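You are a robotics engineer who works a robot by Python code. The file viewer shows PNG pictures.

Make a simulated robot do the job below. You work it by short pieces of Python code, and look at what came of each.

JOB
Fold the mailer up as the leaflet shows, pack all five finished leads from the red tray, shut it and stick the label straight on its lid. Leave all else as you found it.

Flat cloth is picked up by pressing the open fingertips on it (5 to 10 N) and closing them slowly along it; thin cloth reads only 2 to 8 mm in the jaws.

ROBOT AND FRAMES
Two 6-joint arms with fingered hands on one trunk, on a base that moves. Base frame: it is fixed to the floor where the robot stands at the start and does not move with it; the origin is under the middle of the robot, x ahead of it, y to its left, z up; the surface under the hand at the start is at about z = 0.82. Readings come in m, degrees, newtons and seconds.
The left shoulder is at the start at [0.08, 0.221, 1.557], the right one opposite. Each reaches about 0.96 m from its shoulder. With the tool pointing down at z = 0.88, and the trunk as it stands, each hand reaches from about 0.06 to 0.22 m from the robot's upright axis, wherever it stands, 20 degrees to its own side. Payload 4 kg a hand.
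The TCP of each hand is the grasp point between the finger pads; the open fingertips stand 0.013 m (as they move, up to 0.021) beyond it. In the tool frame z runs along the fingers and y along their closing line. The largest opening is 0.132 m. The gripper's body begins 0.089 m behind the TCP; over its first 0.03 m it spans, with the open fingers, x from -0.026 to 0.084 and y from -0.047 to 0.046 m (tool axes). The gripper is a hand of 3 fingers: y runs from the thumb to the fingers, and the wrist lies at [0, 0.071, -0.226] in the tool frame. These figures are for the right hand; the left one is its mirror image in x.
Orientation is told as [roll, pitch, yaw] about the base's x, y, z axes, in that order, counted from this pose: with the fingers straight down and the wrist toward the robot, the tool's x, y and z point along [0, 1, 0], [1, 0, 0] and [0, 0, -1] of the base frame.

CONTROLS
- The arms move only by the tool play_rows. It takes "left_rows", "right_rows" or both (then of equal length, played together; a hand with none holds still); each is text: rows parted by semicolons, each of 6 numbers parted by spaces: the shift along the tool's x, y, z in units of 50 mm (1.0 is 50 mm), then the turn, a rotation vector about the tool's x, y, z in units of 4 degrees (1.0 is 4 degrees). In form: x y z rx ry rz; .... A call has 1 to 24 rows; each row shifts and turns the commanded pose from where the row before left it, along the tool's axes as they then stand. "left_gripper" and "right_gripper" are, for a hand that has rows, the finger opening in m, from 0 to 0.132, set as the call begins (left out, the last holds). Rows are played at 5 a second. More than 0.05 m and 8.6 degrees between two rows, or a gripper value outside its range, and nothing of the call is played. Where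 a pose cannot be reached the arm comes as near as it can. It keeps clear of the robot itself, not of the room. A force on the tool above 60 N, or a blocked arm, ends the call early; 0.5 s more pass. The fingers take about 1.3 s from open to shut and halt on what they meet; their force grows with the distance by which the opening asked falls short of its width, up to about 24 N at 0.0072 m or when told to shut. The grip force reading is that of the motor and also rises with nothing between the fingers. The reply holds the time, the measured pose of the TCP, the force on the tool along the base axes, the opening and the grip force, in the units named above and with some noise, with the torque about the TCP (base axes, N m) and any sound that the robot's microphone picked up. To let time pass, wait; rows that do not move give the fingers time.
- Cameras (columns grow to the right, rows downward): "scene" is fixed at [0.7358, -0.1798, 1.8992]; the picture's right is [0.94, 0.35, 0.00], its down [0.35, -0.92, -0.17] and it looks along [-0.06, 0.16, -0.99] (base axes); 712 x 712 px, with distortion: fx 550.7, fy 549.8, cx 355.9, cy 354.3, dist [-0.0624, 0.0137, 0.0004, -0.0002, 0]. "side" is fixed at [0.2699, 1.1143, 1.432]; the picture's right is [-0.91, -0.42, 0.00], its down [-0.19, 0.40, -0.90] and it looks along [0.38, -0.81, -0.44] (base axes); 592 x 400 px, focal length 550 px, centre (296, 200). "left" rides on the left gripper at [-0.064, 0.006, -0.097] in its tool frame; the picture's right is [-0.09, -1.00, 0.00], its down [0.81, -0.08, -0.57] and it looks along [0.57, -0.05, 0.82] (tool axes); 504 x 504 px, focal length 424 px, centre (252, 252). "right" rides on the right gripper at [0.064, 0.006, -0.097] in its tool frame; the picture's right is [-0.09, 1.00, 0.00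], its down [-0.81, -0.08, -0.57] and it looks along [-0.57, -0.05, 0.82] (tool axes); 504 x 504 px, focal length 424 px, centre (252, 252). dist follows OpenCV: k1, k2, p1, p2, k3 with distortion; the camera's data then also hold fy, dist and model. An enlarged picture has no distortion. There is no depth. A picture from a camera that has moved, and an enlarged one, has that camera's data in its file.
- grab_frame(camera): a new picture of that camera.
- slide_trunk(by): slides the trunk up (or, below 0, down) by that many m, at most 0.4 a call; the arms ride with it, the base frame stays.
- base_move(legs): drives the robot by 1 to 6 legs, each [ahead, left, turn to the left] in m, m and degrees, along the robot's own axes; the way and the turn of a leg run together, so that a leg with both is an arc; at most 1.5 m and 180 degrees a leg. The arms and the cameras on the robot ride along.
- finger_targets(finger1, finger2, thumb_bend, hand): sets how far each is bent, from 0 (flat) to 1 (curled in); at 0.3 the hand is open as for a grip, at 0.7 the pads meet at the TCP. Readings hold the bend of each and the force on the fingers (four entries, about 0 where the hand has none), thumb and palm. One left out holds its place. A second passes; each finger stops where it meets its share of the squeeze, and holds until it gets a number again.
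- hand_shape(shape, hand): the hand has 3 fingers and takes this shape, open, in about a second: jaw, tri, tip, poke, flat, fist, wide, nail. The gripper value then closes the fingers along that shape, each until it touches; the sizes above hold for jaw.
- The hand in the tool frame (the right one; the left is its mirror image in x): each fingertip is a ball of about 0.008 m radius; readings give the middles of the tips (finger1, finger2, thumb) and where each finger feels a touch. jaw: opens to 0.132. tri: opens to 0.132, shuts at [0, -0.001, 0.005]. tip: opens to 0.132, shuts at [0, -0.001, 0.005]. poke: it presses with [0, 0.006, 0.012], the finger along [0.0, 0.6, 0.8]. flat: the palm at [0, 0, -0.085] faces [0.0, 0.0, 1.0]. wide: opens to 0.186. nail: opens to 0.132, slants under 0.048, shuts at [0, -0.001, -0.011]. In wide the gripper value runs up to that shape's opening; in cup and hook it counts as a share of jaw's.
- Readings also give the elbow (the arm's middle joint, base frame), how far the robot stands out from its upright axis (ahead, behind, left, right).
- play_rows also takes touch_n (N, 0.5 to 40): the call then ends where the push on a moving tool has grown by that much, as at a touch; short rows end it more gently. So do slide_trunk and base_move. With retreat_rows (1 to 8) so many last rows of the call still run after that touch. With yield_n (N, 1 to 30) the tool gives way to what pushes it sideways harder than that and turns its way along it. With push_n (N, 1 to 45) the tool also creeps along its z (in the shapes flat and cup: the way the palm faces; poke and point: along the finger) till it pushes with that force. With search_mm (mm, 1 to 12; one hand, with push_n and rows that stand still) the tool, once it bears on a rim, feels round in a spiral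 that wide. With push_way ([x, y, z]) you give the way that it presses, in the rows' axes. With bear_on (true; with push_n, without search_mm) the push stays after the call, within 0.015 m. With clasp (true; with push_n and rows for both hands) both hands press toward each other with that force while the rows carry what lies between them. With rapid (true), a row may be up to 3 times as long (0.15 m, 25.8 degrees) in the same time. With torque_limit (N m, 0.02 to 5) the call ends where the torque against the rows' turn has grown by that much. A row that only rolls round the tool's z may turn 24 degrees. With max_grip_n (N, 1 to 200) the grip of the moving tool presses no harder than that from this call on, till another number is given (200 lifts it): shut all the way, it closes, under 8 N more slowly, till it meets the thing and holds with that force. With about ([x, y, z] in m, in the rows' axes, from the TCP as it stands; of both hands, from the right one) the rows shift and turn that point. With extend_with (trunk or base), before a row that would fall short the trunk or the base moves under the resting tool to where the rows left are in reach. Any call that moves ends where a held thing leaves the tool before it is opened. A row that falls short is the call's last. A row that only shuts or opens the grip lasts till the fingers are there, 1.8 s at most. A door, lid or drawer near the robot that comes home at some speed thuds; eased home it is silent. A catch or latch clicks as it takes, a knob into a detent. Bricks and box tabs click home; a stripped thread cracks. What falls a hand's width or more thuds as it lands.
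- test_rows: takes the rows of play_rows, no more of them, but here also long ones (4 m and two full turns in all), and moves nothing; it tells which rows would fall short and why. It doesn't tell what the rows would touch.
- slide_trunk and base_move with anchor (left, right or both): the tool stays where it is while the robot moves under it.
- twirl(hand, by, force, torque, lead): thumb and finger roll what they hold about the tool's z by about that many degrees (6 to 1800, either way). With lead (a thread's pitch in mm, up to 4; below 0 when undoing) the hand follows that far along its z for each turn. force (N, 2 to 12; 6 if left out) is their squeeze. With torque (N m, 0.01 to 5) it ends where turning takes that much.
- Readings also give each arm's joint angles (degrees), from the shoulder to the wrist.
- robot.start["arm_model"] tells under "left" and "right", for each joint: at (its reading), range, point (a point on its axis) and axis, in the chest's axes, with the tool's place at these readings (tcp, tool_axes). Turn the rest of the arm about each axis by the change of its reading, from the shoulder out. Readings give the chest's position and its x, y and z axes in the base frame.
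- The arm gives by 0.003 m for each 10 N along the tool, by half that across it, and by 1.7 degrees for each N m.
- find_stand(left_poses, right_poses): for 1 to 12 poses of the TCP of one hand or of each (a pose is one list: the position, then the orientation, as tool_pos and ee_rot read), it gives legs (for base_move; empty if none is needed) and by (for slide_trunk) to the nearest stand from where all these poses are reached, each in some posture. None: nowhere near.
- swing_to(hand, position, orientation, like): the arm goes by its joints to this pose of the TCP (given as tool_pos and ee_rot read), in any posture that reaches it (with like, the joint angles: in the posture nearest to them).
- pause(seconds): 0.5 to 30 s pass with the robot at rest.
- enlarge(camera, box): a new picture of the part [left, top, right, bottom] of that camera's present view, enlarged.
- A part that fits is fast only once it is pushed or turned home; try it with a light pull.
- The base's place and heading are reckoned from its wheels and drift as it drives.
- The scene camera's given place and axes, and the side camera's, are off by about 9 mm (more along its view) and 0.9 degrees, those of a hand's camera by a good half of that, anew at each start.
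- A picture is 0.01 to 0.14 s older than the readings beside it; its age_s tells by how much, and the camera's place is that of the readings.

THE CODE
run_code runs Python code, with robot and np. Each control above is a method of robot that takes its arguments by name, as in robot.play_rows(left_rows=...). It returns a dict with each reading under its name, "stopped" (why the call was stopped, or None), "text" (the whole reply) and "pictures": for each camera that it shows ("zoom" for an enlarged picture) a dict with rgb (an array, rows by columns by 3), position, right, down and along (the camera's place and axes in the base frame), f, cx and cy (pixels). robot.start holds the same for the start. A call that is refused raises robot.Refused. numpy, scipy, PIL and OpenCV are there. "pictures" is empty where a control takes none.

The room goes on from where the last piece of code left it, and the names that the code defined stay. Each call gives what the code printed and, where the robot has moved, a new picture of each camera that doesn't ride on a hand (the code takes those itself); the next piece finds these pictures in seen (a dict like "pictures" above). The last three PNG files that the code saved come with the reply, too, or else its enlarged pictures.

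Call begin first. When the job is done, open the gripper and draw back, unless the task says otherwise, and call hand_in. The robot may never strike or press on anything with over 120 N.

Request:
begin()

```text
The code runs in /workdir/runs/start0.
t: 0.0
left_tool_pos: [0.567, 0.0775, 0.9179]
left_ee_rot: [0.2, 0.1, -0.1]
left_ft_force: [-0.2, 0.5, -0.3]
left_moment: [0.01, 0.02, -0.03]
left_finger_gap: 0.1318
left_gripper_force: 0.0
left_shape: jaw
left_bend: [0.3, 0.3, 0.3]
left_finger forces: [0.1, 0.0, 0.0, 0.1, 0.1, 0.0]
left_fingertips: [[-0.0114, 0.0745, 0.0052], [0.0121, 0.0739, 0.0048], [0.0001, -0.0748, 0.0038]]
left_joint angles: [-14.4, 36.9, 0.0, 36.4, 9.8, -112.0, 14.9]
left_elbow: [0.326, 0.1552, 1.276]
right_tool_pos: [0.499, -0.4626, 0.9178]
right_ee_rot: [0.0, 0.1, -0.1]
right_ft_force: [0.7, 0.9, -0.6]
right_moment: [-0.03, 0.04, 0.0]
right_finger_gap: 0.132
right_gripper_force: 0.0
right_shape: jaw
right_bend: [0.3, 0.3, 0.3]
right_finger forces: [0.0, 0.1, 0.0, 0.1, 0.1, 0.0]
right_fingertips: [[0.012, 0.0748, 0.0052], [-0.0121, 0.0745, 0.0047], [0.0006, -0.0748, 0.004]]
right_joint angles: [26.4, 28.8, 0.0, 50.5, -18.3, -114.9, -28.7]
right_elbow: [0.2713, -0.3175, 1.2453]
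trunk travel left (down, up): [-0.809, 0.031]
robot x, y, heading: [-0.0011, -0.0032, 0.2]
stands out: [0.699, 0.29, 0.306, 0.516]
chest position: [0.005, -0.0015, 1.5564]
chest axes: [[1.0, 0.0, -0.0031], [0.0, 1.0, 0.001], [0.0031, -0.001, 1.0]]
at 0 s; pictures: scene, side
```

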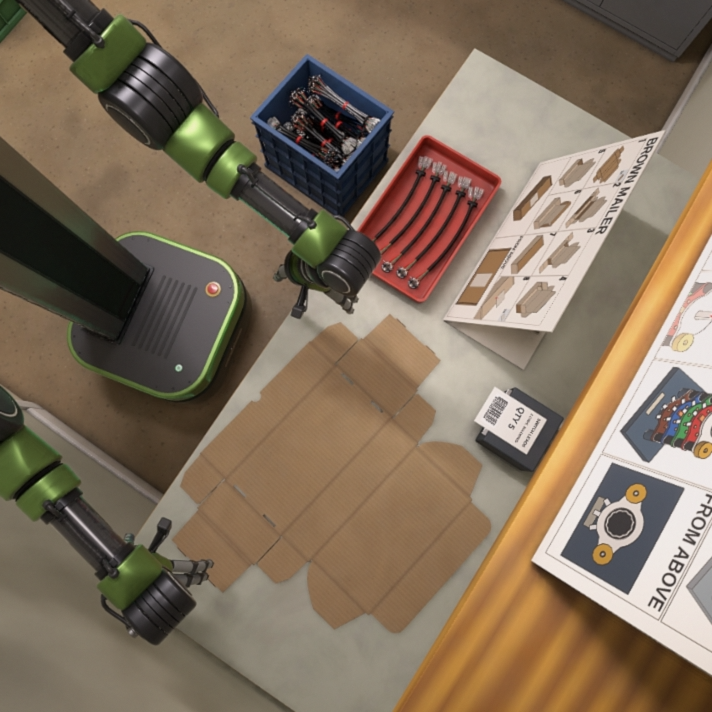

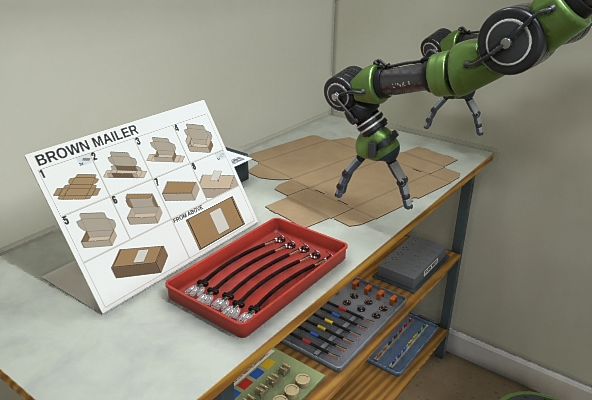

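```python
from PIL import Image
import cv2, json
def save(rgb,name,scale=1):
    im=Image.fromarray(np.asarray(rgb).astype(np.uint8))
    if scale!=1: im=im.resize((int(im.width*scale),int(im.height*scale)),Image.LANCZOS)
    im.save(name)
r=robot.enlarge(camera="side",box=[20,90,270,320])
print(r['text']); z=r['pictures']['zoom']; print(z['rgb'].shape, {k:v for k,v in z.items() if k!='rgb'})
save(z['rgb'],'a.png')
r=robot.enlarge(camera="scene",box=[150,290,520,660]); save(r['pictures']['zoom']['rgb'],'b.png')
r=robot.enlarge(camera="scene",box=[430,120,670,360]); save(r['pictures']['zoom']['rgb'],'c.png')
print(robot.start.keys())
print(robot.start['arm_model'])
```

```text
1.74 times; it has an f, cx and cy of its own
(400, 592, 3) {'position': array([0.2699, 1.1143, 1.432 ]), 'right': array([-0.9068, -0.4217,  0.    ]), 'down': array([-0.1873,  0.4028, -0.8959]), 'along': array([ 0.3778, -0.8124, -0.4442]), 'f': 955.6, 'cx': 514.8, 'cy': 191.3, 'age_s': 0.077}
dict_keys(['stopped', 'text', 't', 'left_tool_pos', 'left_ee_rot', 'left_ft_force', 'left_moment', 'left_finger_gap', 'left_gripper_force', 'left_shape', 'left_bend', 'left_finger forces', 'left_fingertips', 'left_joint angles', 'left_elbow', 'right_tool_pos', 'right_ee_rot', 'right_ft_force', 'right_moment', 'right_finger_gap', 'right_gripper_force', 'right_shape', 'right_bend', 'right_finger forces', 'right_fingertips', 'right_joint angles', 'right_elbow', 'trunk travel left (down, up)', 'robot x, y, heading', 'stands out', 'chest position', 'chest axes', 'pictures', 'arm_model'])
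{'left': {'at': [-14.37, 36.92, 0.0, 36.41, 9.85, -112.02, 14.86], 'range': [[-107.0, 107.0], [-66.0, 124.0], [0.0, 0.0], [2.0, 147.0], [-164.0, 164.0], [-115.0, 115.0], [-172.0, 172.0]], 'point': [[0.0748, 0.2226, 0.1038], [0.0751, 0.2225, 0.0001], [0.1409, 0.2056, -0.0896], [0.3236, 0.1587, -0.276], [0.4148, 0.1354, -0.3435], [0.6308, 0.08, -0.4094], [0.5861, 0.08, -0.4633]], 'axis': [[-0.0031, 0.001, 1.0], [-0.2481, -0.9687, 0.0002], [0.0, 0.0, 0.0], [-0.2481, -0.9687, 0.0002], [-0.9289, 0.238, 0.2837], [-0.1975, -0.9665, 0.1642], [0.6387, 0.0002, 0.7695]], 'slides': [False, False, False, False, False, False, False], 'tcp': [0.5613, 0.0799, -0.6354], 'tool_axes': [[0.0002, 1.0, -0.0005], [1.0, -0.0002, 0.0053], [0.0053, -0.0005, -1.0]]}, 'right': {'at': [26.35, 28.77, 0.0, 50.51, -18.3, -114.94, -28.74], 'range': [[-107.0, 107.0], [-66.0, 124.0], [0.0, 0.0], [2.0, 147.0], [-164.0, 164.0], [-115.0, 115.0], [-172.0, 172.0]], 'point': [[0.0748, -0.2191, 0.1042], [0.0751, -0.2192, 0.0006], [0.1239, -0.2433, -0.0978], [0.2676, -0.3144, -0.3091], [0.3578, -0.3591, -0.3664], [0.5627, -0.4605, -0.4089], [0.518, -0.4606, -0.4628]], 'axis': [[0.0031, -0.001, -1.0], [-0.4439, -0.8961, -0.0005], [0.0, 0.0, 0.0], [-0.4439, -0.8961, -0.0005], [0.881, -0.4363, -0.1828], [-0.3701, -0.8764, 0.3082], [-0.6387, -0.0009, -0.7695]], 'slides': [False, False, False, False, False, False, False], 'tcp': [0.4933, -0.4608, -0.6349], 'tool_axes': [[0.0001, 1.0, -0.0013], [1.0, -0.0001, 0.0054], [0.0054, -0.0013, -1.0]]}}
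at 0 s; pictures: a.png, b.png, c.png
```

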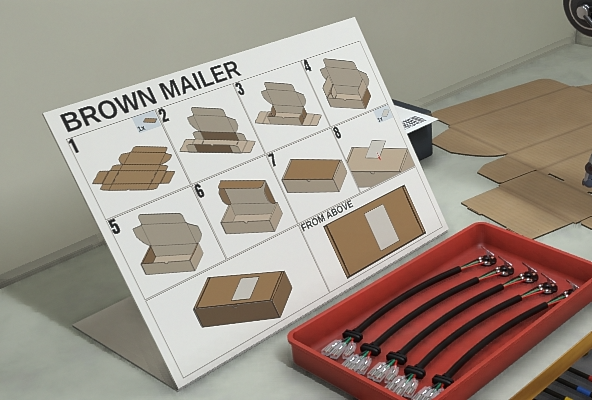

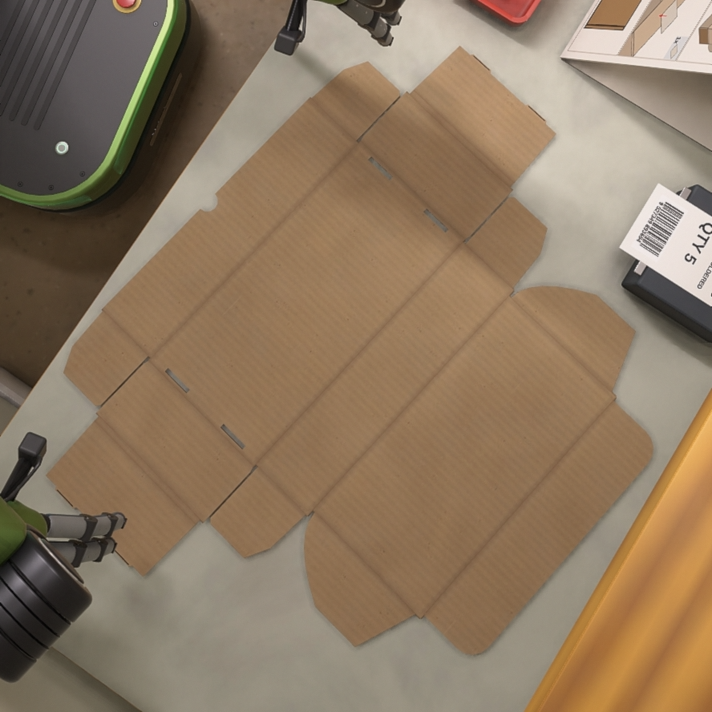

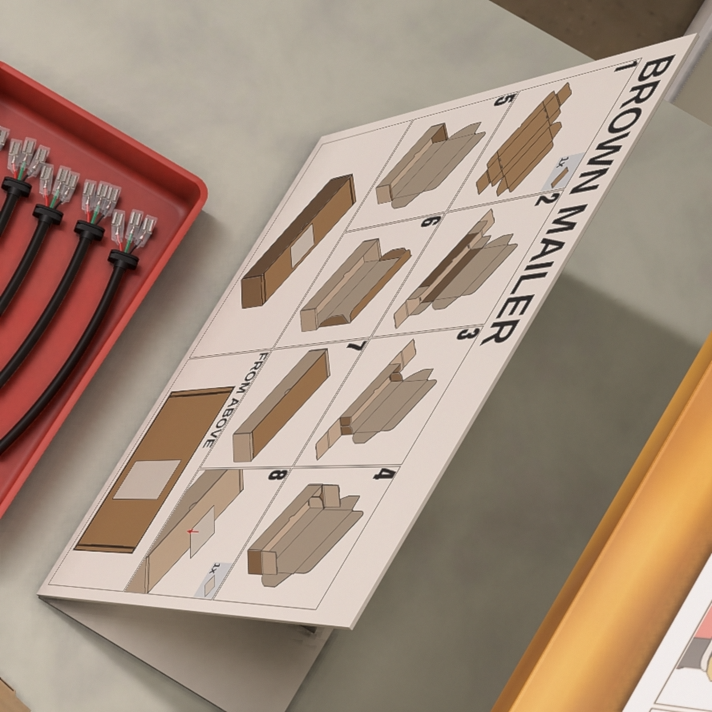

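```python
def zoom(cam,box):
    r=robot.enlarge(camera=cam,box=[int(b) for b in box]); return r['pictures']['zoom']
a=zoom('side',[40,140,140,210])['rgb']; b=zoom('side',[130,115,230,185])['rgb']
c=zoom('side',[60,190,160,260])['rgb']; d=zoom('side',[150,160,250,230])['rgb']
save(np.vstack([np.hstack([a,b]),np.hstack([c,d])]),'a.png',1.3)
a=zoom('side',[90,230,190,300])['rgb']; b=zoom('side',[165,190,265,260])['rgb']
save(np.hstack([a,b]),'b.png',1.3)
```

```text
at 0 s; pictures: a.png, b.png
```

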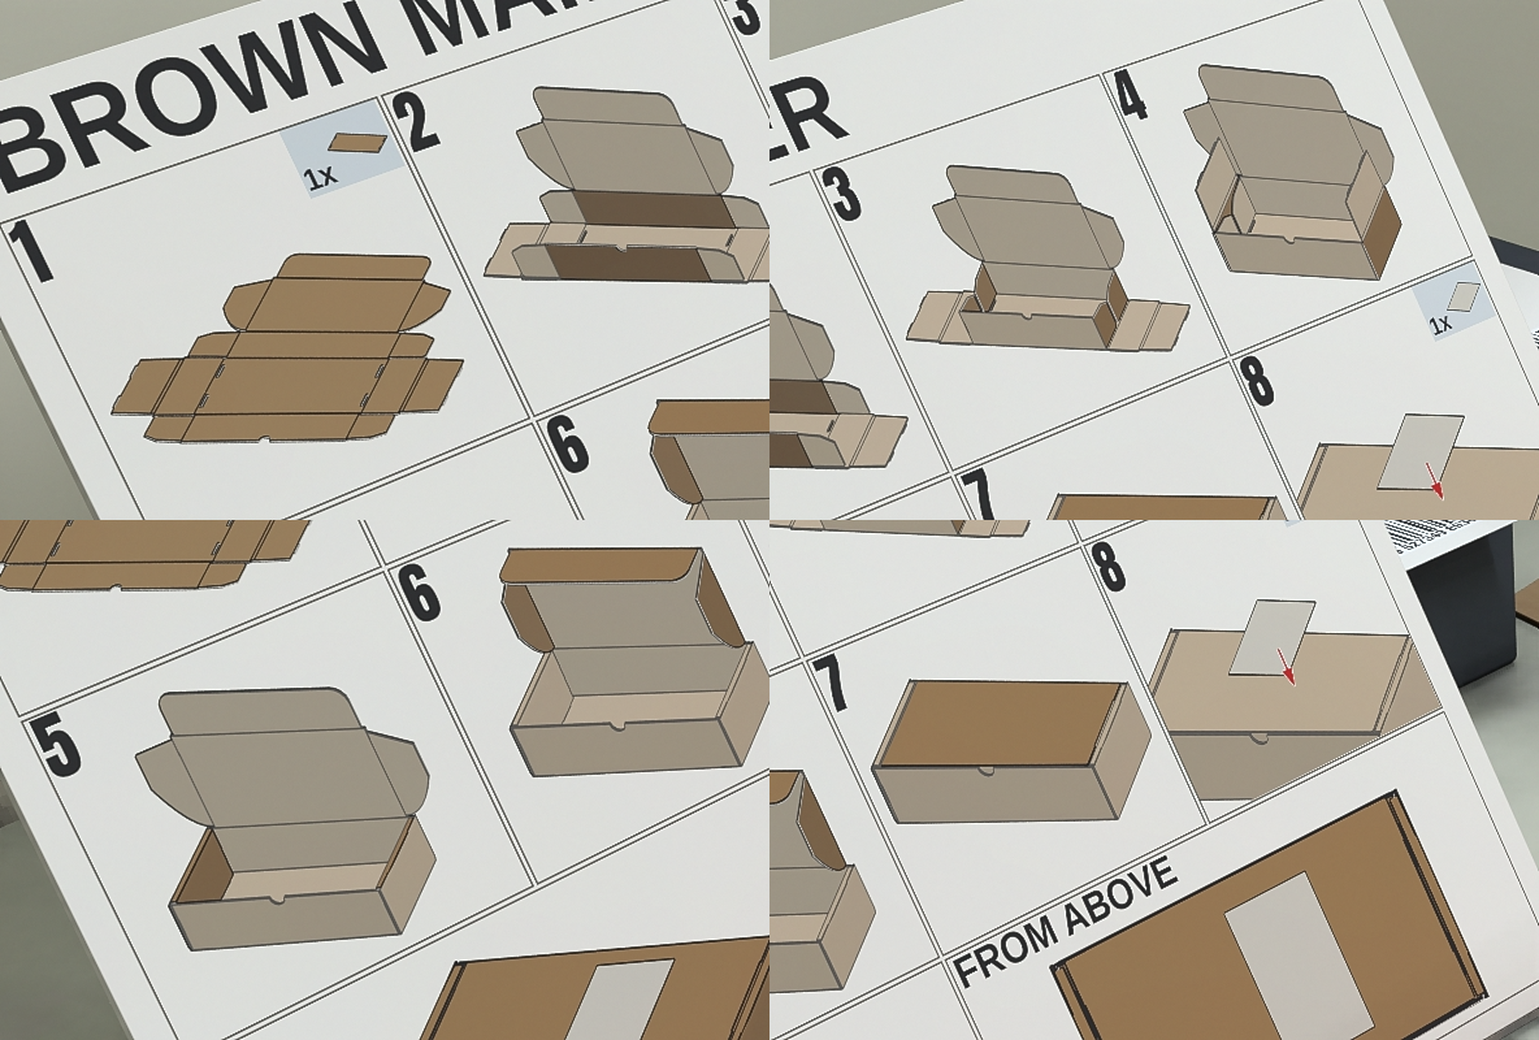

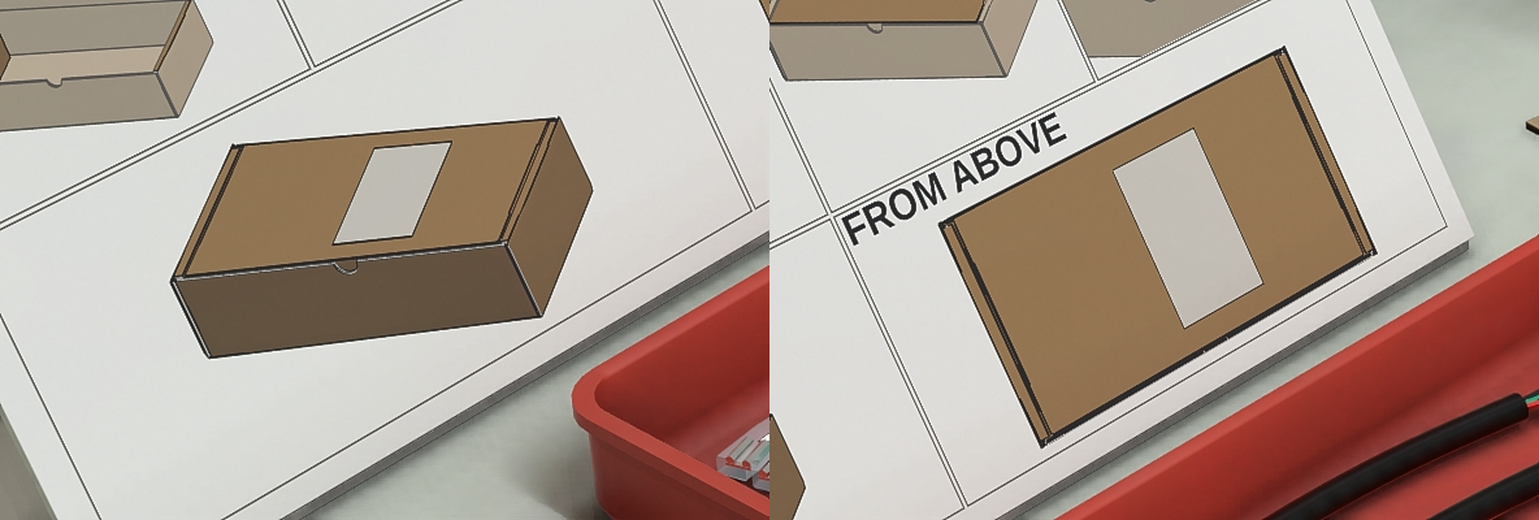

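```python
S=robot.start['pictures']['scene']
print({k:v for k,v in S.items() if k!='rgb'})
def proj(c,P):
    P=np.atleast_2d(np.array(P,float))-np.array(c['position'])
    x=P@np.array(c['right']); y=P@np.array(c['down']); z=P@np.array(c['along'])
    x=x/z;y=y/z
    if c.get('dist') is not None:
        k1,k2,p1,p2,k3=c['dist']; r2=x*x+y*y; k=1+k1*r2+k2*r2*r2+k3*r2**3
        x,y=x*k+2*p1*x*y+p2*(r2+2*x*x), y*k+p1*(r2+2*y*y)+2*p2*x*y
    return np.stack([c['f']*x+c['cx'], c.get('fy',c['f'])*y+c['cy']],1)
def ray(c,uv):
    x=(uv[0]-c['cx'])/c['f']; y=(uv[1]-c['cy'])/c.get('fy',c['f'])
    if c.get('dist') is not None:
        k1,k2,p1,p2,k3=c['dist']; x0,y0=x,y
        for i in range(10):
            r2=x*x+y*y;k=1+k1*r2+k2*r2*r2+k3*r2**3
            x=(x0-(2*p1*x*y+p2*(r2+2*x*x)))/k; y=(y0-(p1*(r2+2*y*y)+2*p2*x*y))/k
    d=x*np.array(c['right'])+y*np.array(c['down'])+np.array(c['along']); return d/np.linalg.norm(d)
def onz(c,uv,z):
    d=ray(c,uv); p=np.array(c['position']); return p+d*(z-p[2])/d[2]
def rect(c,x0,x1,y0,y1,z,res=0.001,grid=0.05):
    # picture: up = +x, left = +y
    xs=np.arange(x1,x0,-res); ys=np.arange(y1,y0,-res)
    X,Y=np.meshgrid(xs,ys,indexing='ij')
    uv=proj(c,np.stack([X.ravel(),Y.ravel(),np.full(X.size,z)],1)).reshape(X.shape+(2,)).astype(np.float32)
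    im=cv2.remap(np.asarray(c['rgb']).astype(np.uint8),uv[...,0],uv[...,1],cv2.INTER_CUBIC)
    if grid:
        for x in np.arange(np.ceil(x0/grid)*grid,x1,grid):
            i=int(round((x1-x)/res)); cv2.line(im,(0,i),(12,i),(0,0,255),1); cv2.putText(im,'%.2f'%x,(14,i+4),0,0.4,(0,0,255),1)
            for y in np.arange(np.ceil(y0/grid)*grid,y1,grid):
                j=int(round((y1-y)/res)); cv2.circle(im,(j,i),1,(0,0,255),-1)
        for y in np.arange(np.ceil(y0/grid)*grid,y1,grid):
            j=int(round((y1-y)/res)); cv2.line(im,(j,0),(j,12),(0,0,255),1); cv2.putText(im,'%.2f'%y,(j-15,24),0,0.4,(0,0,255),1)
    return im
save(rect(S,0.2,1.3,-0.75,0.75,0.82,0.0012,0.1),'a.png')
save(zoom('scene',[460,370,580,490])['rgb'],'b.png')
save(zoom('scene',[340,125,520,305])['rgb'],'c.png')
```

```text
{'position': array([ 0.7358, -0.1798,  1.8992]), 'right': array([0.9357, 0.3529, 0.    ]), 'down': array([ 0.3477, -0.922 , -0.1704]), 'along': array([-0.0601,  0.1594, -0.9854]), 'f': 550.7, 'cx': 355.9, 'cy': 354.3, 'fy': 549.8, 'dist': array([-0.0624,  0.0137,  0.0004, -0.0002,  0.    ]), 'model': 'radial', 'age_s': 0.112}
at 0 s; pictures: a.png, b.png, c.png
```

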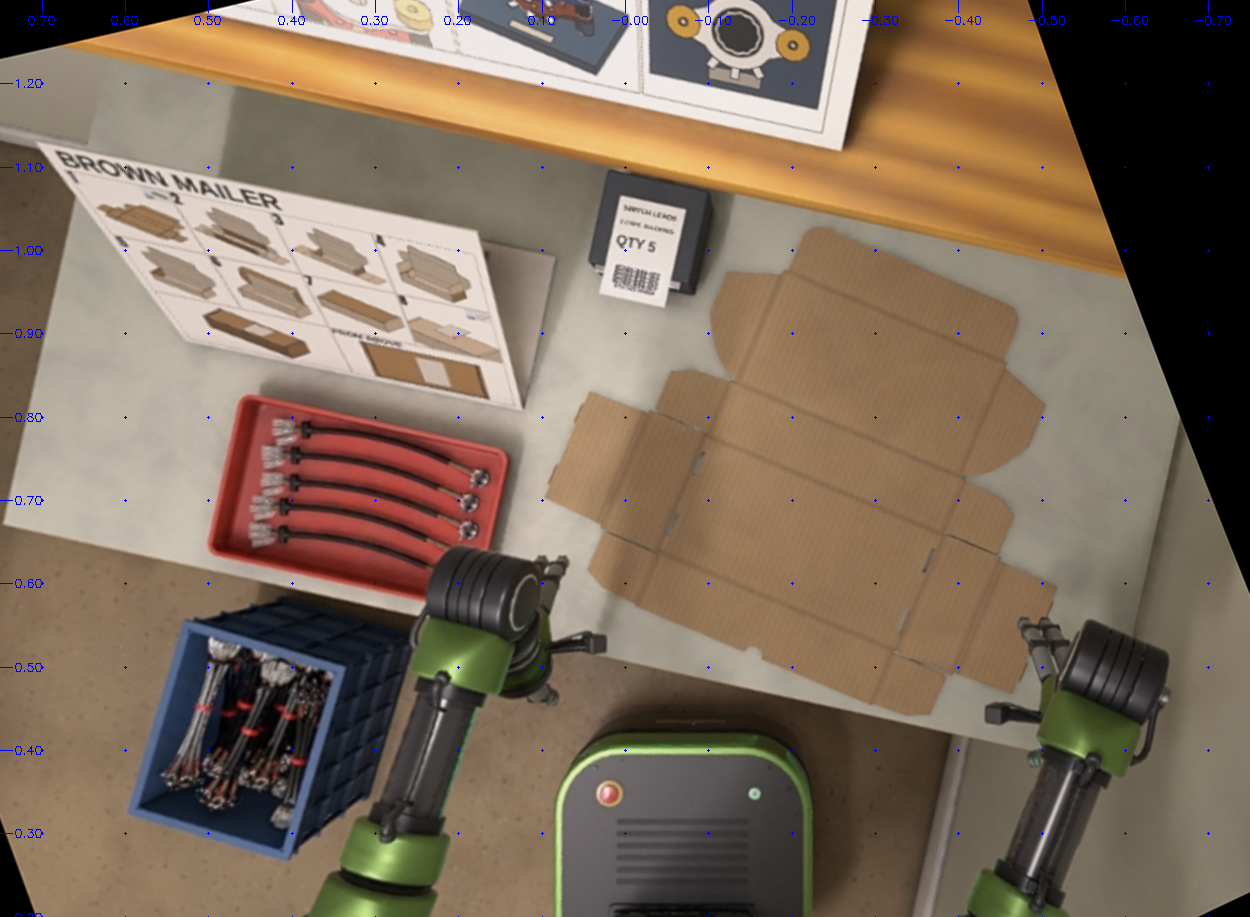

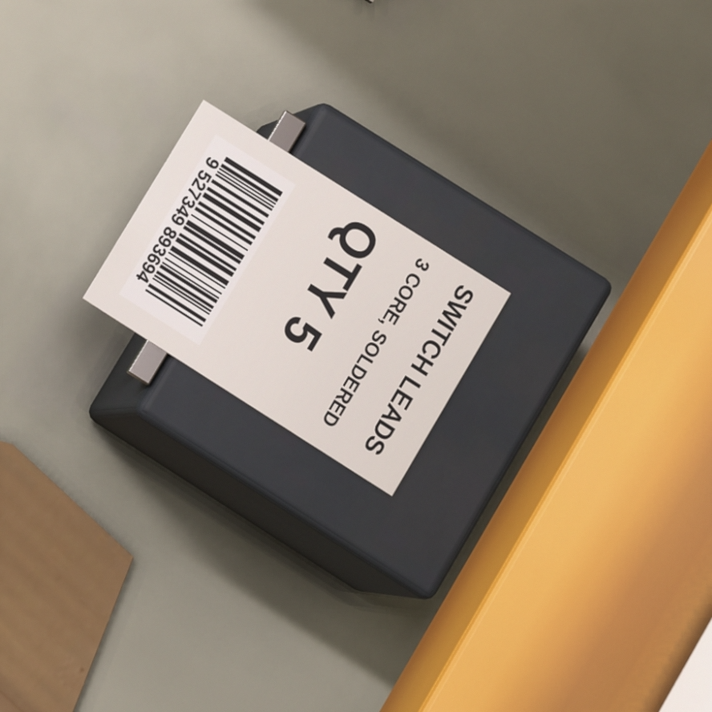

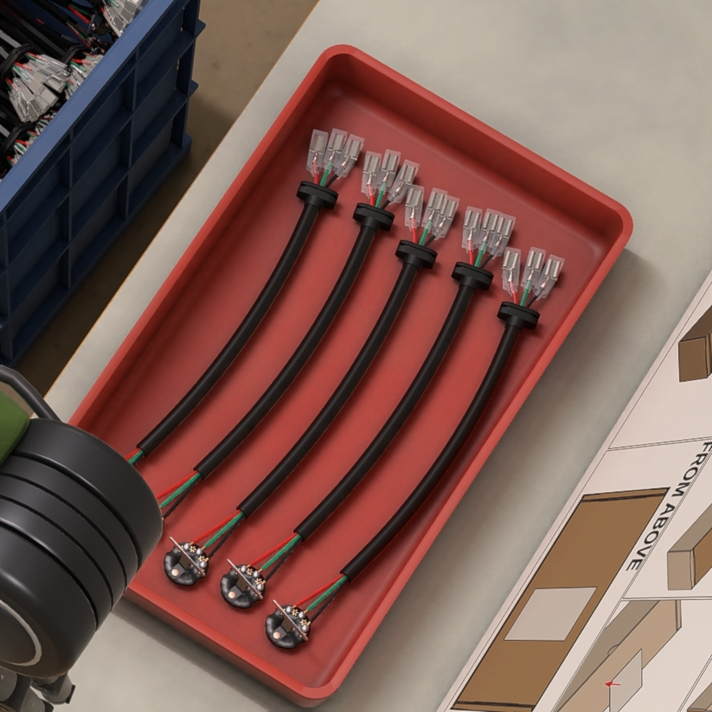

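```python
a=zoom('side',[240,130,360,230])['rgb']; b=zoom('side',[350,125,480,235])['rgb']
c=zoom('side',[255,170,365,240])['rgb']; d=zoom('side',[200,130,300,200])['rgb']
save(np.vstack([np.hstack([a,b]),np.hstack([c,d])]),'a.png',1.3)
l=robot.grab_frame(camera='left')['pictures']['left']; r=robot.grab_frame(camera='right')['pictures']['right']
save(np.hstack([l['rgb'],r['rgb']]),'b.png',1.4)
print({k:v for k,v in l.items() if k!='rgb'})
```

```text
{'position': array([0.5723, 0.0146, 1.0137]), 'right': array([-9.956e-01, -9.360e-02,  5.000e-04]), 'down': array([-0.0761,  0.8129,  0.5773]), 'along': array([-0.0544,  0.5748, -0.8165]), 'f': 423.9, 'cx': 252.0, 'cy': 252.0, 'age_s': 0.054}
at 0 s; pictures: a.png, b.png
```

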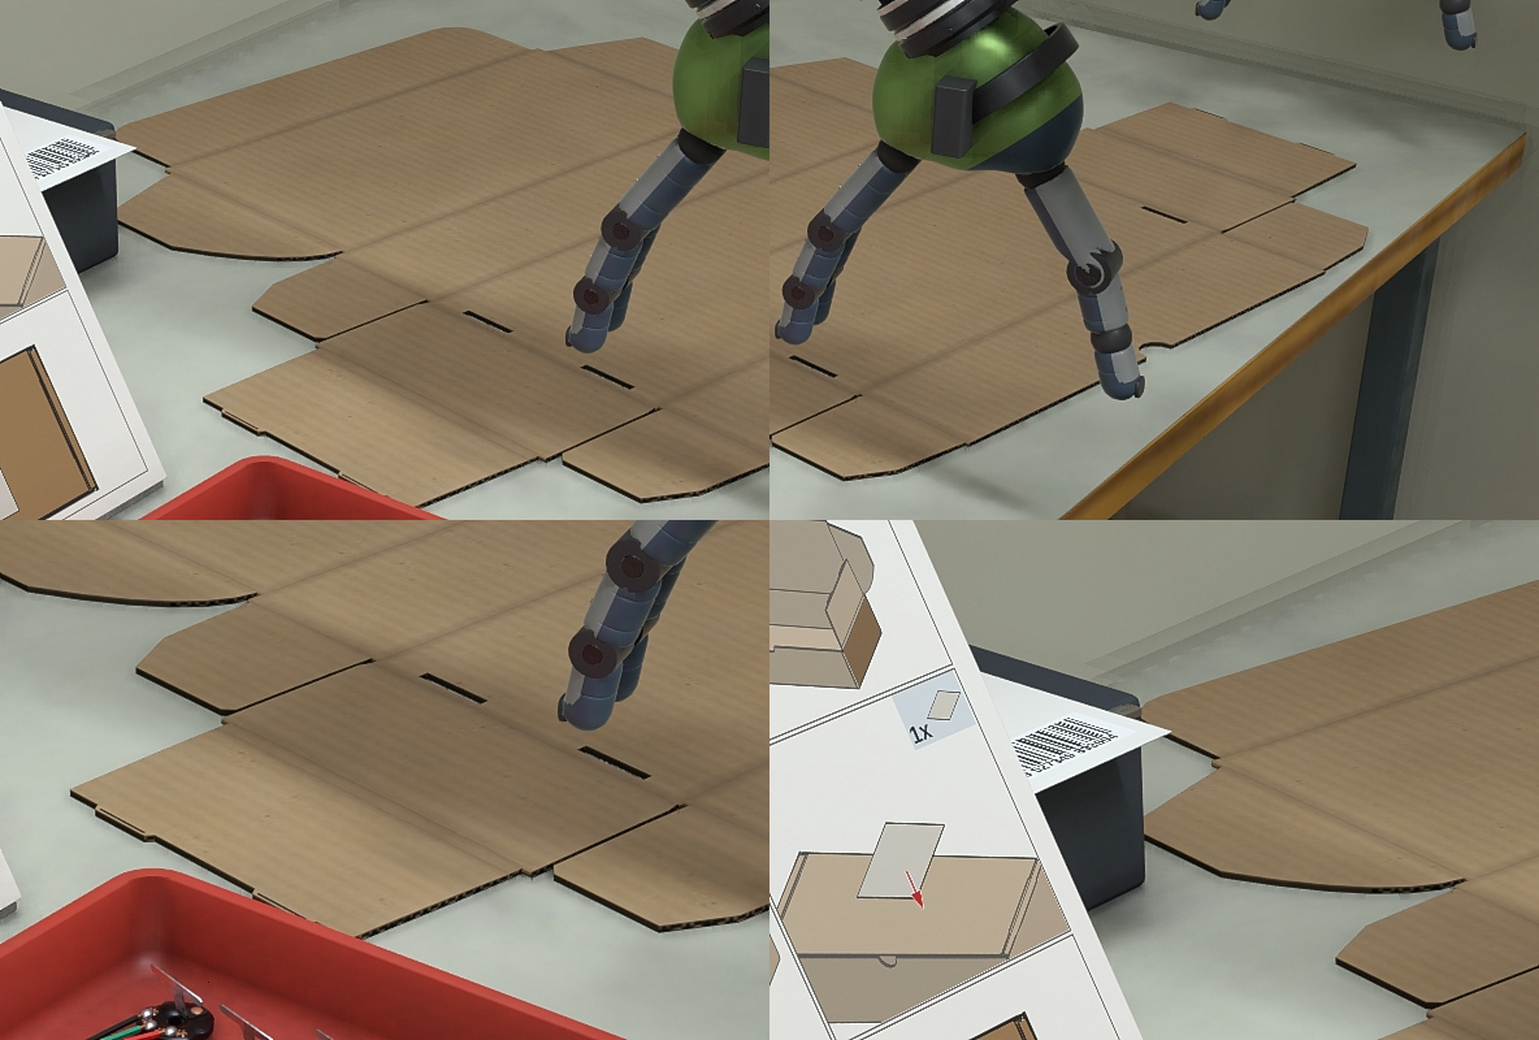

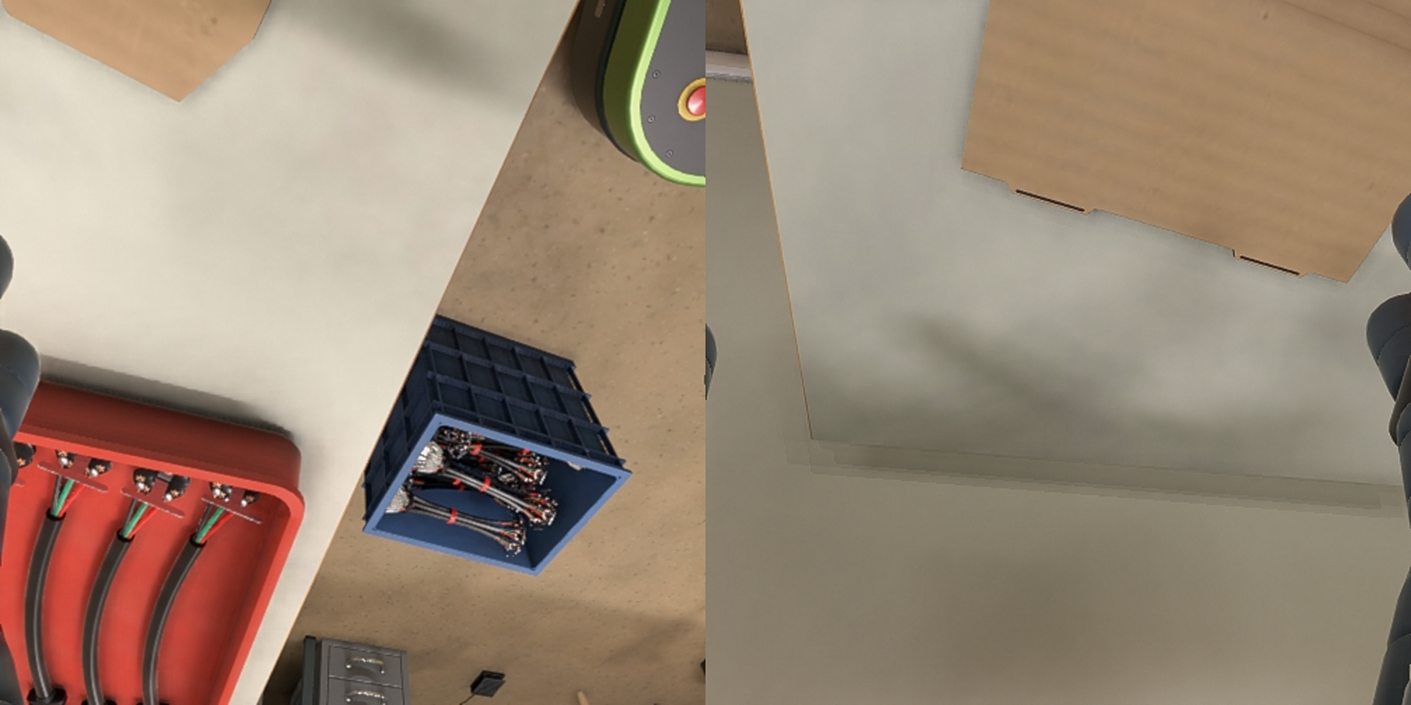

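```python
lib=r'''
from scipy.spatial.transform import Rotation as Ro
from scipy.optimize import least_squares
np.set_printoptions(precision=4,suppress=True,linewidth=160)
R0=np.array([[0,1,0],[1,0,0],[0,0,-1.]]).T
def rpy2R(r): return Ro.from_euler('xyz',r,degrees=True).as_matrix()@R0
def R2rpy(R): return Ro.from_matrix(R@R0.T).as_euler('xyz',degrees=True)
def rot(ax,deg): ax=np.array(ax,float); return Ro.from_rotvec(ax/np.linalg.norm(ax)*np.radians(deg)).as_matrix()
def unit(v): v=np.array(v,float); return v/np.linalg.norm(v)
def Rzy(z,y):
    z=unit(z); y=np.array(y,float); y=unit(y-z*(y@z)); return np.stack([np.cross(y,z),y,z],1)
AM=robot.start['arm_model']
def fk(h,q,st=None):
    st=st or ST; m=AM[h]; R=np.eye(3); t=np.zeros(3); pts=[]
    for i in range(7):
        p=np.array(m['point'][i]); a=np.array(m['axis'][i]); pts.append(R@p+t)
        if np.linalg.norm(a)<.5: continue
        Ri=rot(a,q[i]-m['at'][i]); t=t+R@(p-Ri@p); R=R@Ri
    P=R@np.array(m['tcp'])+t; Rt=R@np.array(m['tool_axes']).T
    C=np.array(st['chest axes']).T; c=np.array(st['chest position'])
    return C@P+c, C@Rt, np.array(pts)@C.T+c
def ik(h,P,R,q0,st=None):
    m=AM[h]; idx=[0,1,3,4,5,6]; lo=np.array([m['range'][i][0] for i in idx]); hi=np.array([m['range'][i][1] for i in idx])
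    def full(x): q=np.zeros(7); q[idx]=x; return q
    def f(x):
        p,r,_=fk(h,full(x),st); return np.r_[(p-P)*1000, Ro.from_matrix(r@R.T).as_rotvec()*200]
    s=least_squares(f,np.clip(np.array(q0,float)[idx],lo+.1,hi-.1),bounds=(lo,hi),max_nfev=60)
    return full(s.x), np.linalg.norm(s.fun)
def meas(h): return np.array(ST[h+'_tool_pos']), rpy2R(ST[h+'_ee_rot'])
def upd(r):
    global ST
    ST={**ST,**{k:v for k,v in r.items() if k not in('pictures',)}}
    return r
def sync(h=None):
    for k in ([h] if h else ['left','right']): CMD[k]=meas(k)
def tips(h):
    p,R=meas(h); return np.array(ST[h+'_fingertips'])@R.T+p
def show(hs=('left','right')):
    if isinstance(hs,str): hs=[hs]
    for h in hs:
        print(h,'p',np.array(ST[h+'_tool_pos']),'rpy',ST[h+'_ee_rot'],'F',ST[h+'_ft_force'],'gap',ST[h+'_finger_gap'],'gf',ST[h+'_gripper_force'],'ff',ST[h+'_finger forces'],'q',ST[h+'_joint angles'])
def extra(r):
    out=[]
    for l in r['text'].split('\n'):
        k=l.split(':')[0]
        if k in robot.start: continue
        out.append(l)
    return ' | '.join(out)
def interp(p0,Ra,p1,Rb,n):
    rv=Ro.from_matrix(Ra.T@Rb).as_rotvec()
    return [(p0+(p1-p0)*k/n, Ra@Ro.from_rotvec(rv*k/n).as_matrix()) for k in range(1,n+1)]
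def nsteps(p0,Ra,p1,Rb,step,dstep):
    return max(1,int(np.ceil(np.linalg.norm(p1-p0)/step-1e-6)),int(np.ceil(np.degrees(Ro.from_matrix(Ra.T@Rb).magnitude())/dstep-1e-6)))
def torows(start,poses):
    p,R=start; rows=[]
    for (p1,R1) in poses:
        d=R.T@(p1-p)/0.05; rv=np.degrees(Ro.from_matrix(R.T@R1).as_rotvec())/4
        rows.append(' '.join('%.5f'%x for x in np.r_[d,rv])); p,R=p1,R1
    return '; '.join(rows)
def play(paths,grip=None,quiet=False,**kw):
    """paths: {hand:[(p,R),...]} dense poses"""
    n=max(len(v) for v in paths.values())
    paths={h:list(v)+[v[-1]]*(n-len(v)) for h,v in paths.items()}
    nch=int(np.ceil(n/24)); ch=int(np.ceil(n/nch))
    for i in range(0,n,ch):
        a=dict(kw)
        for h,v in paths.items():
            a[h+'_rows']=torows(CMD[h],v[i:i+ch])
            if grip and h in grip and i==0: a[h+'_gripper']=grip[h]
        r=upd(robot.play_rows(**a)); e=extra(r)
        if e and not quiet: print('  >',e)
        bad=r['stopped'] is not None or 'short' in e
        for h,v in paths.items():
            CMD[h]=v[min(i+ch,n)-1]
            if bad or 'push_n' in kw or 'yield_n' in kw: sync(h)
        if bad:
            if not quiet: print('  STOPPED:',r['stopped'])
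            return r
    return r
def dense(h,wps,step=0.03,dstep=7,start=None):
    p,R=start or CMD[h]; out=[]
    for w in wps:
        p1=p if w[0] is None else np.array(w[0],float); R1=R if w[1] is None else w[1]
        out+=interp(p,R,p1,R1,nsteps(p,R,p1,R1,step,dstep)); p,R=p1,R1
    return out
def go(h,p=None,R=None,step=0.03,dstep=7,g=None,**kw):
    return play({h:dense(h,[(p,R)],step,dstep)},grip=None if g is None else {h:g},**kw)
def gow(h,wps,step=0.03,dstep=7,g=None,**kw):
    return play({h:dense(h,wps,step,dstep)},grip=None if g is None else {h:g},**kw)
def rel(h,d,**kw): return go(h,CMD[h][0]+np.array(d,float),**kw)
def grip(h,g,n=3,**kw): return play({h:[CMD[h]]*n},grip={h:g},**kw)
def shape(h,s): return upd(robot.hand_shape(shape=s,hand=h))
def fingers(h,f1=None,f2=None,th=None):
    a={k:v for k,v in dict(finger1=f1,finger2=f2,thumb_bend=th).items() if v is not None}
    return upd(robot.finger_targets(hand=h,**a))
def wait(s=0.5): return upd(robot.pause(seconds=s))
def cam(c): return robot.grab_frame(camera=c)['pictures'][c]
def check(h,poses,q0=None,verbose=True):
    q=np.array(q0 if q0 is not None else ST[h+'_joint angles']); worst=0; qs=[]
    for p,R in poses:
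        q,e=ik(h,p,R,q); worst=max(worst,e); qs.append(q)
    if verbose: print('check',h,'err %.1f'%worst,'qend',np.round(q),'qmin',np.round(np.min(qs,0)),'qmax',np.round(np.max(qs,0)))
    return worst,qs
'''
open('lib.py','w').write(lib); ST={k:v for k,v in robot.start.items() if k!='pictures'}; CMD={}
exec(lib); sync()
for i in range(3):
    r=wait(0.5); show()
print(r['text'])
for h in ['left','right']:
    p,R,pts=fk(h,ST[h+'_joint angles']); print(p,R2rpy(R)); print(pts)
```

```text
left p [0.567  0.078  0.9177] rpy [0.3, 0.1, -0.1] F [0.7, 0.3, 0.5] gap 0.1318 gf 0.0 ff [0.0, 0.0, 0.1, 0.0, 0.0, 0.1] q [-14.3, 37.0, 0.0, 36.2, 9.8, -112.0, 14.8]
right p [ 0.4992 -0.4639  0.9174] rpy [0.1, 0.1, -0.1] F [-0.5, -0.7, -0.4] gap 0.132 gf 0.0 ff [0.0, 0.0, 0.0, 0.0, 0.0, 0.1] q [26.4, 28.9, 0.0, 50.2, -18.3, -114.8, -28.8]
left p [0.567  0.078  0.9178] rpy [0.3, 0.1, -0.1] F [0.0, -0.3, -0.2] gap 0.1318 gf 0.0 ff [0.0, 0.0, 0.0, 0.0, 0.0, 0.1] q [-14.3, 37.0, 0.0, 36.2, 9.8, -112.0, 14.8]
right p [ 0.4987 -0.4629  0.9179] rpy [0.1, 0.1, -0.1] F [0.4, 0.5, 1.1] gap 0.132 gf 0.0 ff [0.0, 0.0, 0.1, 0.0, 0.0, 0.0] q [26.4, 28.8, 0.0, 50.6, -18.3, -115.1, -28.8]
left p [0.567  0.0779 0.9178] rpy [0.3, 0.1, -0.1] F [0.4, 0.2, 0.1] gap 0.1318 gf 0.0 ff [0.0, 0.0, 0.1, 0.0, 0.0, 0.0] q [-14.3, 37.0, 0.0, 36.2, 9.8, -112.0, 14.8]
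right p [ 0.4988 -0.463   0.9179] rpy [0.1, 0.1, -0.1] F [0.6, -0.2, 0.0] gap 0.132 gf 0.0 ff [0.0, 0.0, 0.0, 0.1, 0.1, 0.0] q [26.4, 28.8, 0.0, 50.6, -18.3, -115.0, -28.8]
t: 1.5
left_tool_pos: [0.567, 0.0779, 0.9178]
left_ee_rot: [0.3, 0.1, -0.1]
left_ft_force: [0.4, 0.2, 0.1]
left_mean force: [-0.08, 0.52, 0.0]
left_moment: [0.03, -0.02, 0.01]
left_finger_gap: 0.1318
left_gripper_force: 0.0
left_shape: jaw
left_bend: [0.3, 0.3, 0.3]
left_finger forces: [0.0, 0.0, 0.1, 0.0, 0.0, 0.0]
left_fingertips: [[-0.0114, 0.0745, 0.0052], [0.0121, 0.0739, 0.0048], [0.0001, -0.0748, 0.0038]]
left_joint angles: [-14.3, 37.0, 0.0, 36.2, 9.8, -112.0, 14.8]
left_elbow: [0.326, 0.1552, 1.276]
right_tool_pos: [0.4988, -0.463, 0.9179]
right_ee_rot: [0.1, 0.1, -0.1]
right_ft_force: [0.6, -0.2, 0.0]
right_mean force: [0.09, 0.22, -0.18]
right_moment: [0.0, 0.02, 0.01]
right_finger_gap: 0.132
right_gripper_force: 0.0
right_shape: jaw
right_bend: [0.3, 0.3, 0.3]
right_finger forces: [0.0, 0.0, 0.0, 0.1, 0.1, 0.0]
right_fingertips: [[0.012, 0.0748, 0.0052], [-0.0121, 0.0745, 0.0047], [0.0006, -0.0748, 0.004]]
right_joint angles: [26.4, 28.8, 0.0, 50.6, -18.3, -115.0, -28.8]
right_elbow: [0.269, -0.3158, 1.2431]
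trunk travel left (down, up): [-0.809, 0.031]
robot x, y, heading: [-0.0011, -0.0032, 0.2]
stands out: [0.7, 0.29, 0.306, 0.516]
chest position: [0.005, -0.0015, 1.5564]
chest axes: [[1.0, 0.0, -0.0031], [0.0, 1.0, 0.001], [0.0031, -0.001, 1.0]]
[0.5642 0.0798 0.9191] [ 0.0648 -0.0312  0.0012]
[[0.0801 0.221  1.6602]
 [0.0801 0.221  1.5565]
 [0.1458 0.2042 1.4667]
 [0.3282 0.1577 1.2799]
 [0.4191 0.1346 1.2119]
 [0.6348 0.0796 1.1448]
 [0.5898 0.0796 1.0911]]
[ 0.4967 -0.4622  0.9202] [-0.0099 -0.1867 -0.0282]
[[ 0.0801 -0.2207  1.6601]
 [ 0.0801 -0.2207  1.5565]
 [ 0.1286 -0.2448  1.458 ]
 [ 0.2717 -0.3158  1.2463]
 [ 0.3618 -0.3606  1.1889]
 [ 0.5666 -0.4622  1.1461]
 [ 0.5217 -0.4622  1.0923]]
at 2 s; pictures: scene, side
```

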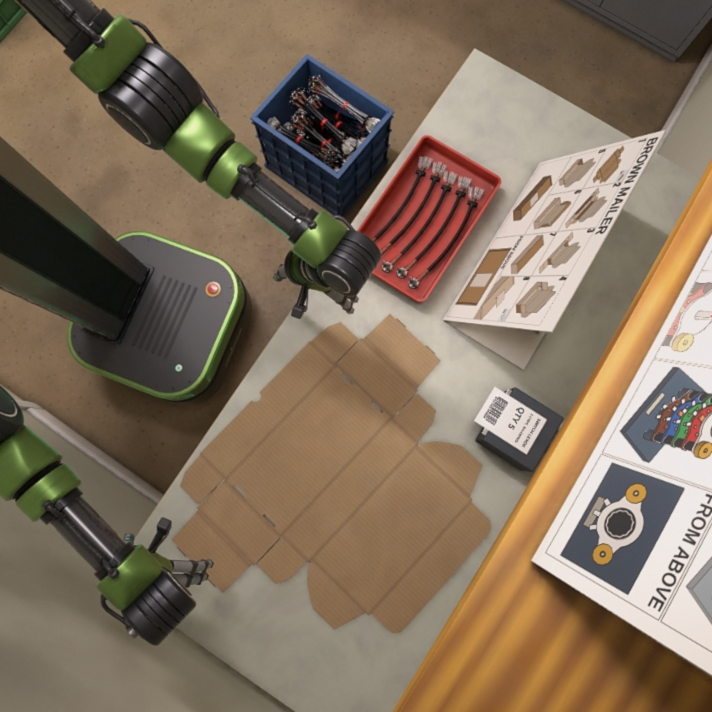

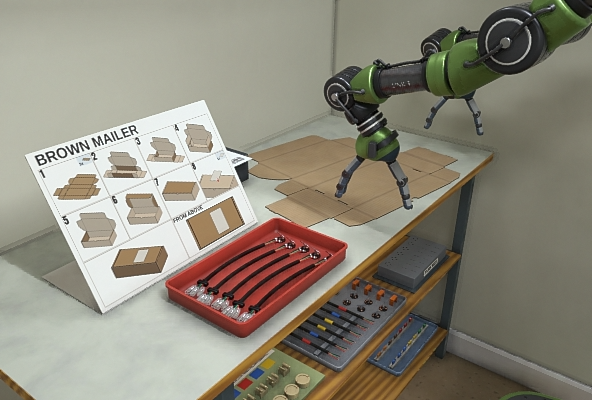

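```python
pl=dense('left',[([0.55,0.05,0.93],rpy2R([0,-15,0])),([0.58,0.05,0.88],rpy2R([0,-50,-15]))])
pr=dense('right',[([0.52,-0.42,0.93],rpy2R([0,-15,0])),([0.55,-0.38,0.88],rpy2R([0,-50,-10]))])
check('left',pl);check('right',pr)
r=play({'left':pl,'right':pr},grip={'left':0.0,'right':0.0}); wait(0.5); show(); print(r['text'][-400:])
def zoomat(camn,P,half):
    c=FIX[camn]; uv=proj(c,P)[0]; asp=1 if camn=='scene' else 592/400
    W,H=(712,712) if camn=='scene' else (592,400)
    u=np.clip(uv[0],half*asp,W-half*asp); v=np.clip(uv[1],half,H-half)
    return zoom(camn,[round(u-half*asp),round(v-half),round(u+half*asp),round(v+half)])
FIX={k:{kk:vv for kk,vv in robot.start['pictures'][k].items() if kk!='rgb'} for k in ['scene','side']}
CAL=[]
def calshot(hs):
    rows=[]
    for h in hs:
        T=tips(h); row=[]
        for cn,half in (('scene',59),('side',33)):
            z=zoomat(cn,T.mean(0),half); uv=proj(z,T); im=np.array(z['rgb']).astype(np.uint8).copy()
            c=uv.mean(0).round().astype(int); x0=int(np.clip(c[0]-130,0,im.shape[1]-260)); y0=int(np.clip(c[1]-130,0,im.shape[0]-260))
            cr=cv2.resize(im[y0:y0+260,x0:x0+260],None,fx=2,fy=2,interpolation=cv2.INTER_CUBIC)
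            for k,u in enumerate(uv):
                rad=0.008*z['f']/((T[k]-z['position'])@z['along'])*2
                cv2.circle(cr,(int((u[0]-x0)*2),int((u[1]-y0)*2)),int(rad),[(255,0,0),(0,255,0),(255,255,0)][k],1)
            CAL.append(dict(cam=cn,h=h,T=T,z={k:v for k,v in z.items() if k!='rgb'},x0=x0,y0=y0))
            cv2.putText(cr,str(len(CAL)-1),(5,20),0,0.7,(255,0,0),2)
            print(len(CAL)-1,h,cn,((uv-[x0,y0])*2).round().tolist()); row.append(cr)
        rows.append(np.hstack(row))
    return np.vstack(rows)
save(calshot(['left','right']),'a.png')
```

```text
check left err 0.0 qend [-20.   6.   0.  72.  -1. -68.   5.] qmin [ -21.    6.    0.   48.   -1. -113.    5.] qmax [-16.  31.   0.  74.  10. -68.  21.]
check right err 0.0 qend [ 22.   1.   0.  78.   2. -69. -12.] qmin [  22.    1.    0.   58.  -16. -114.  -28.] qmax [ 26.  25.   0.  80.   2. -69. -12.]
  > left joints allow a turn about the tool's z of: [170.0, -160.0] | right joints allow a turn about the tool's z of: [180.0, -150.0]
left p [0.578  0.0514 0.8828] rpy [0.0, -50.2, -15.2] F [-0.1, 0.3, 0.2] gap 0.0145 gf 0.1 ff [0.1, 0.0, 0.1, 0.0, 0.1, 0.0] q [-19.9, 4.7, 0.0, 73.9, -1.0, -68.4, 5.1]
right p [ 0.5494 -0.3786  0.8798] rpy [0.1, -50.2, -9.9] F [-0.5, -1.0, 0.0] gap 0.0135 gf 0.1 ff [0.0, 0.0, 0.0, 0.0, 0.0, 0.1] q [21.7, 0.0, 0.0, 79.2, 2.3, -69.2, -12.4]
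165, -0.2319, 1.1825]
left joints allow a turn about the tool's z of: [170.0, -160.0]
right joints allow a turn about the tool's z of: [180.0, -150.0]
trunk travel left (down, up): [-0.809, 0.031]
robot x, y, heading: [-0.0011, -0.0032, 0.2]
stands out: [0.616, 0.29, 0.312, 0.41]
chest position: [0.0024, -0.0016, 1.5571]
chest axes: [[1.0, 0.0, -0.0018], [0.0, 1.0, 0.0005], [0.0018, -0.0005, 1.0]]
0 left scene [[246.0, 336.0], [341.0, 209.0], [195.0, 237.0]]
1 left side [[268.0, 185.0], [192.0, 230.0], [319.0, 363.0]]
2 right scene [[324.0, 214.0], [243.0, 361.0], [211.0, 207.0]]
3 right side [[219.0, 243.0], [255.0, 209.0], [306.0, 331.0]]
at 6 s; pictures: scene, side, a.png
```

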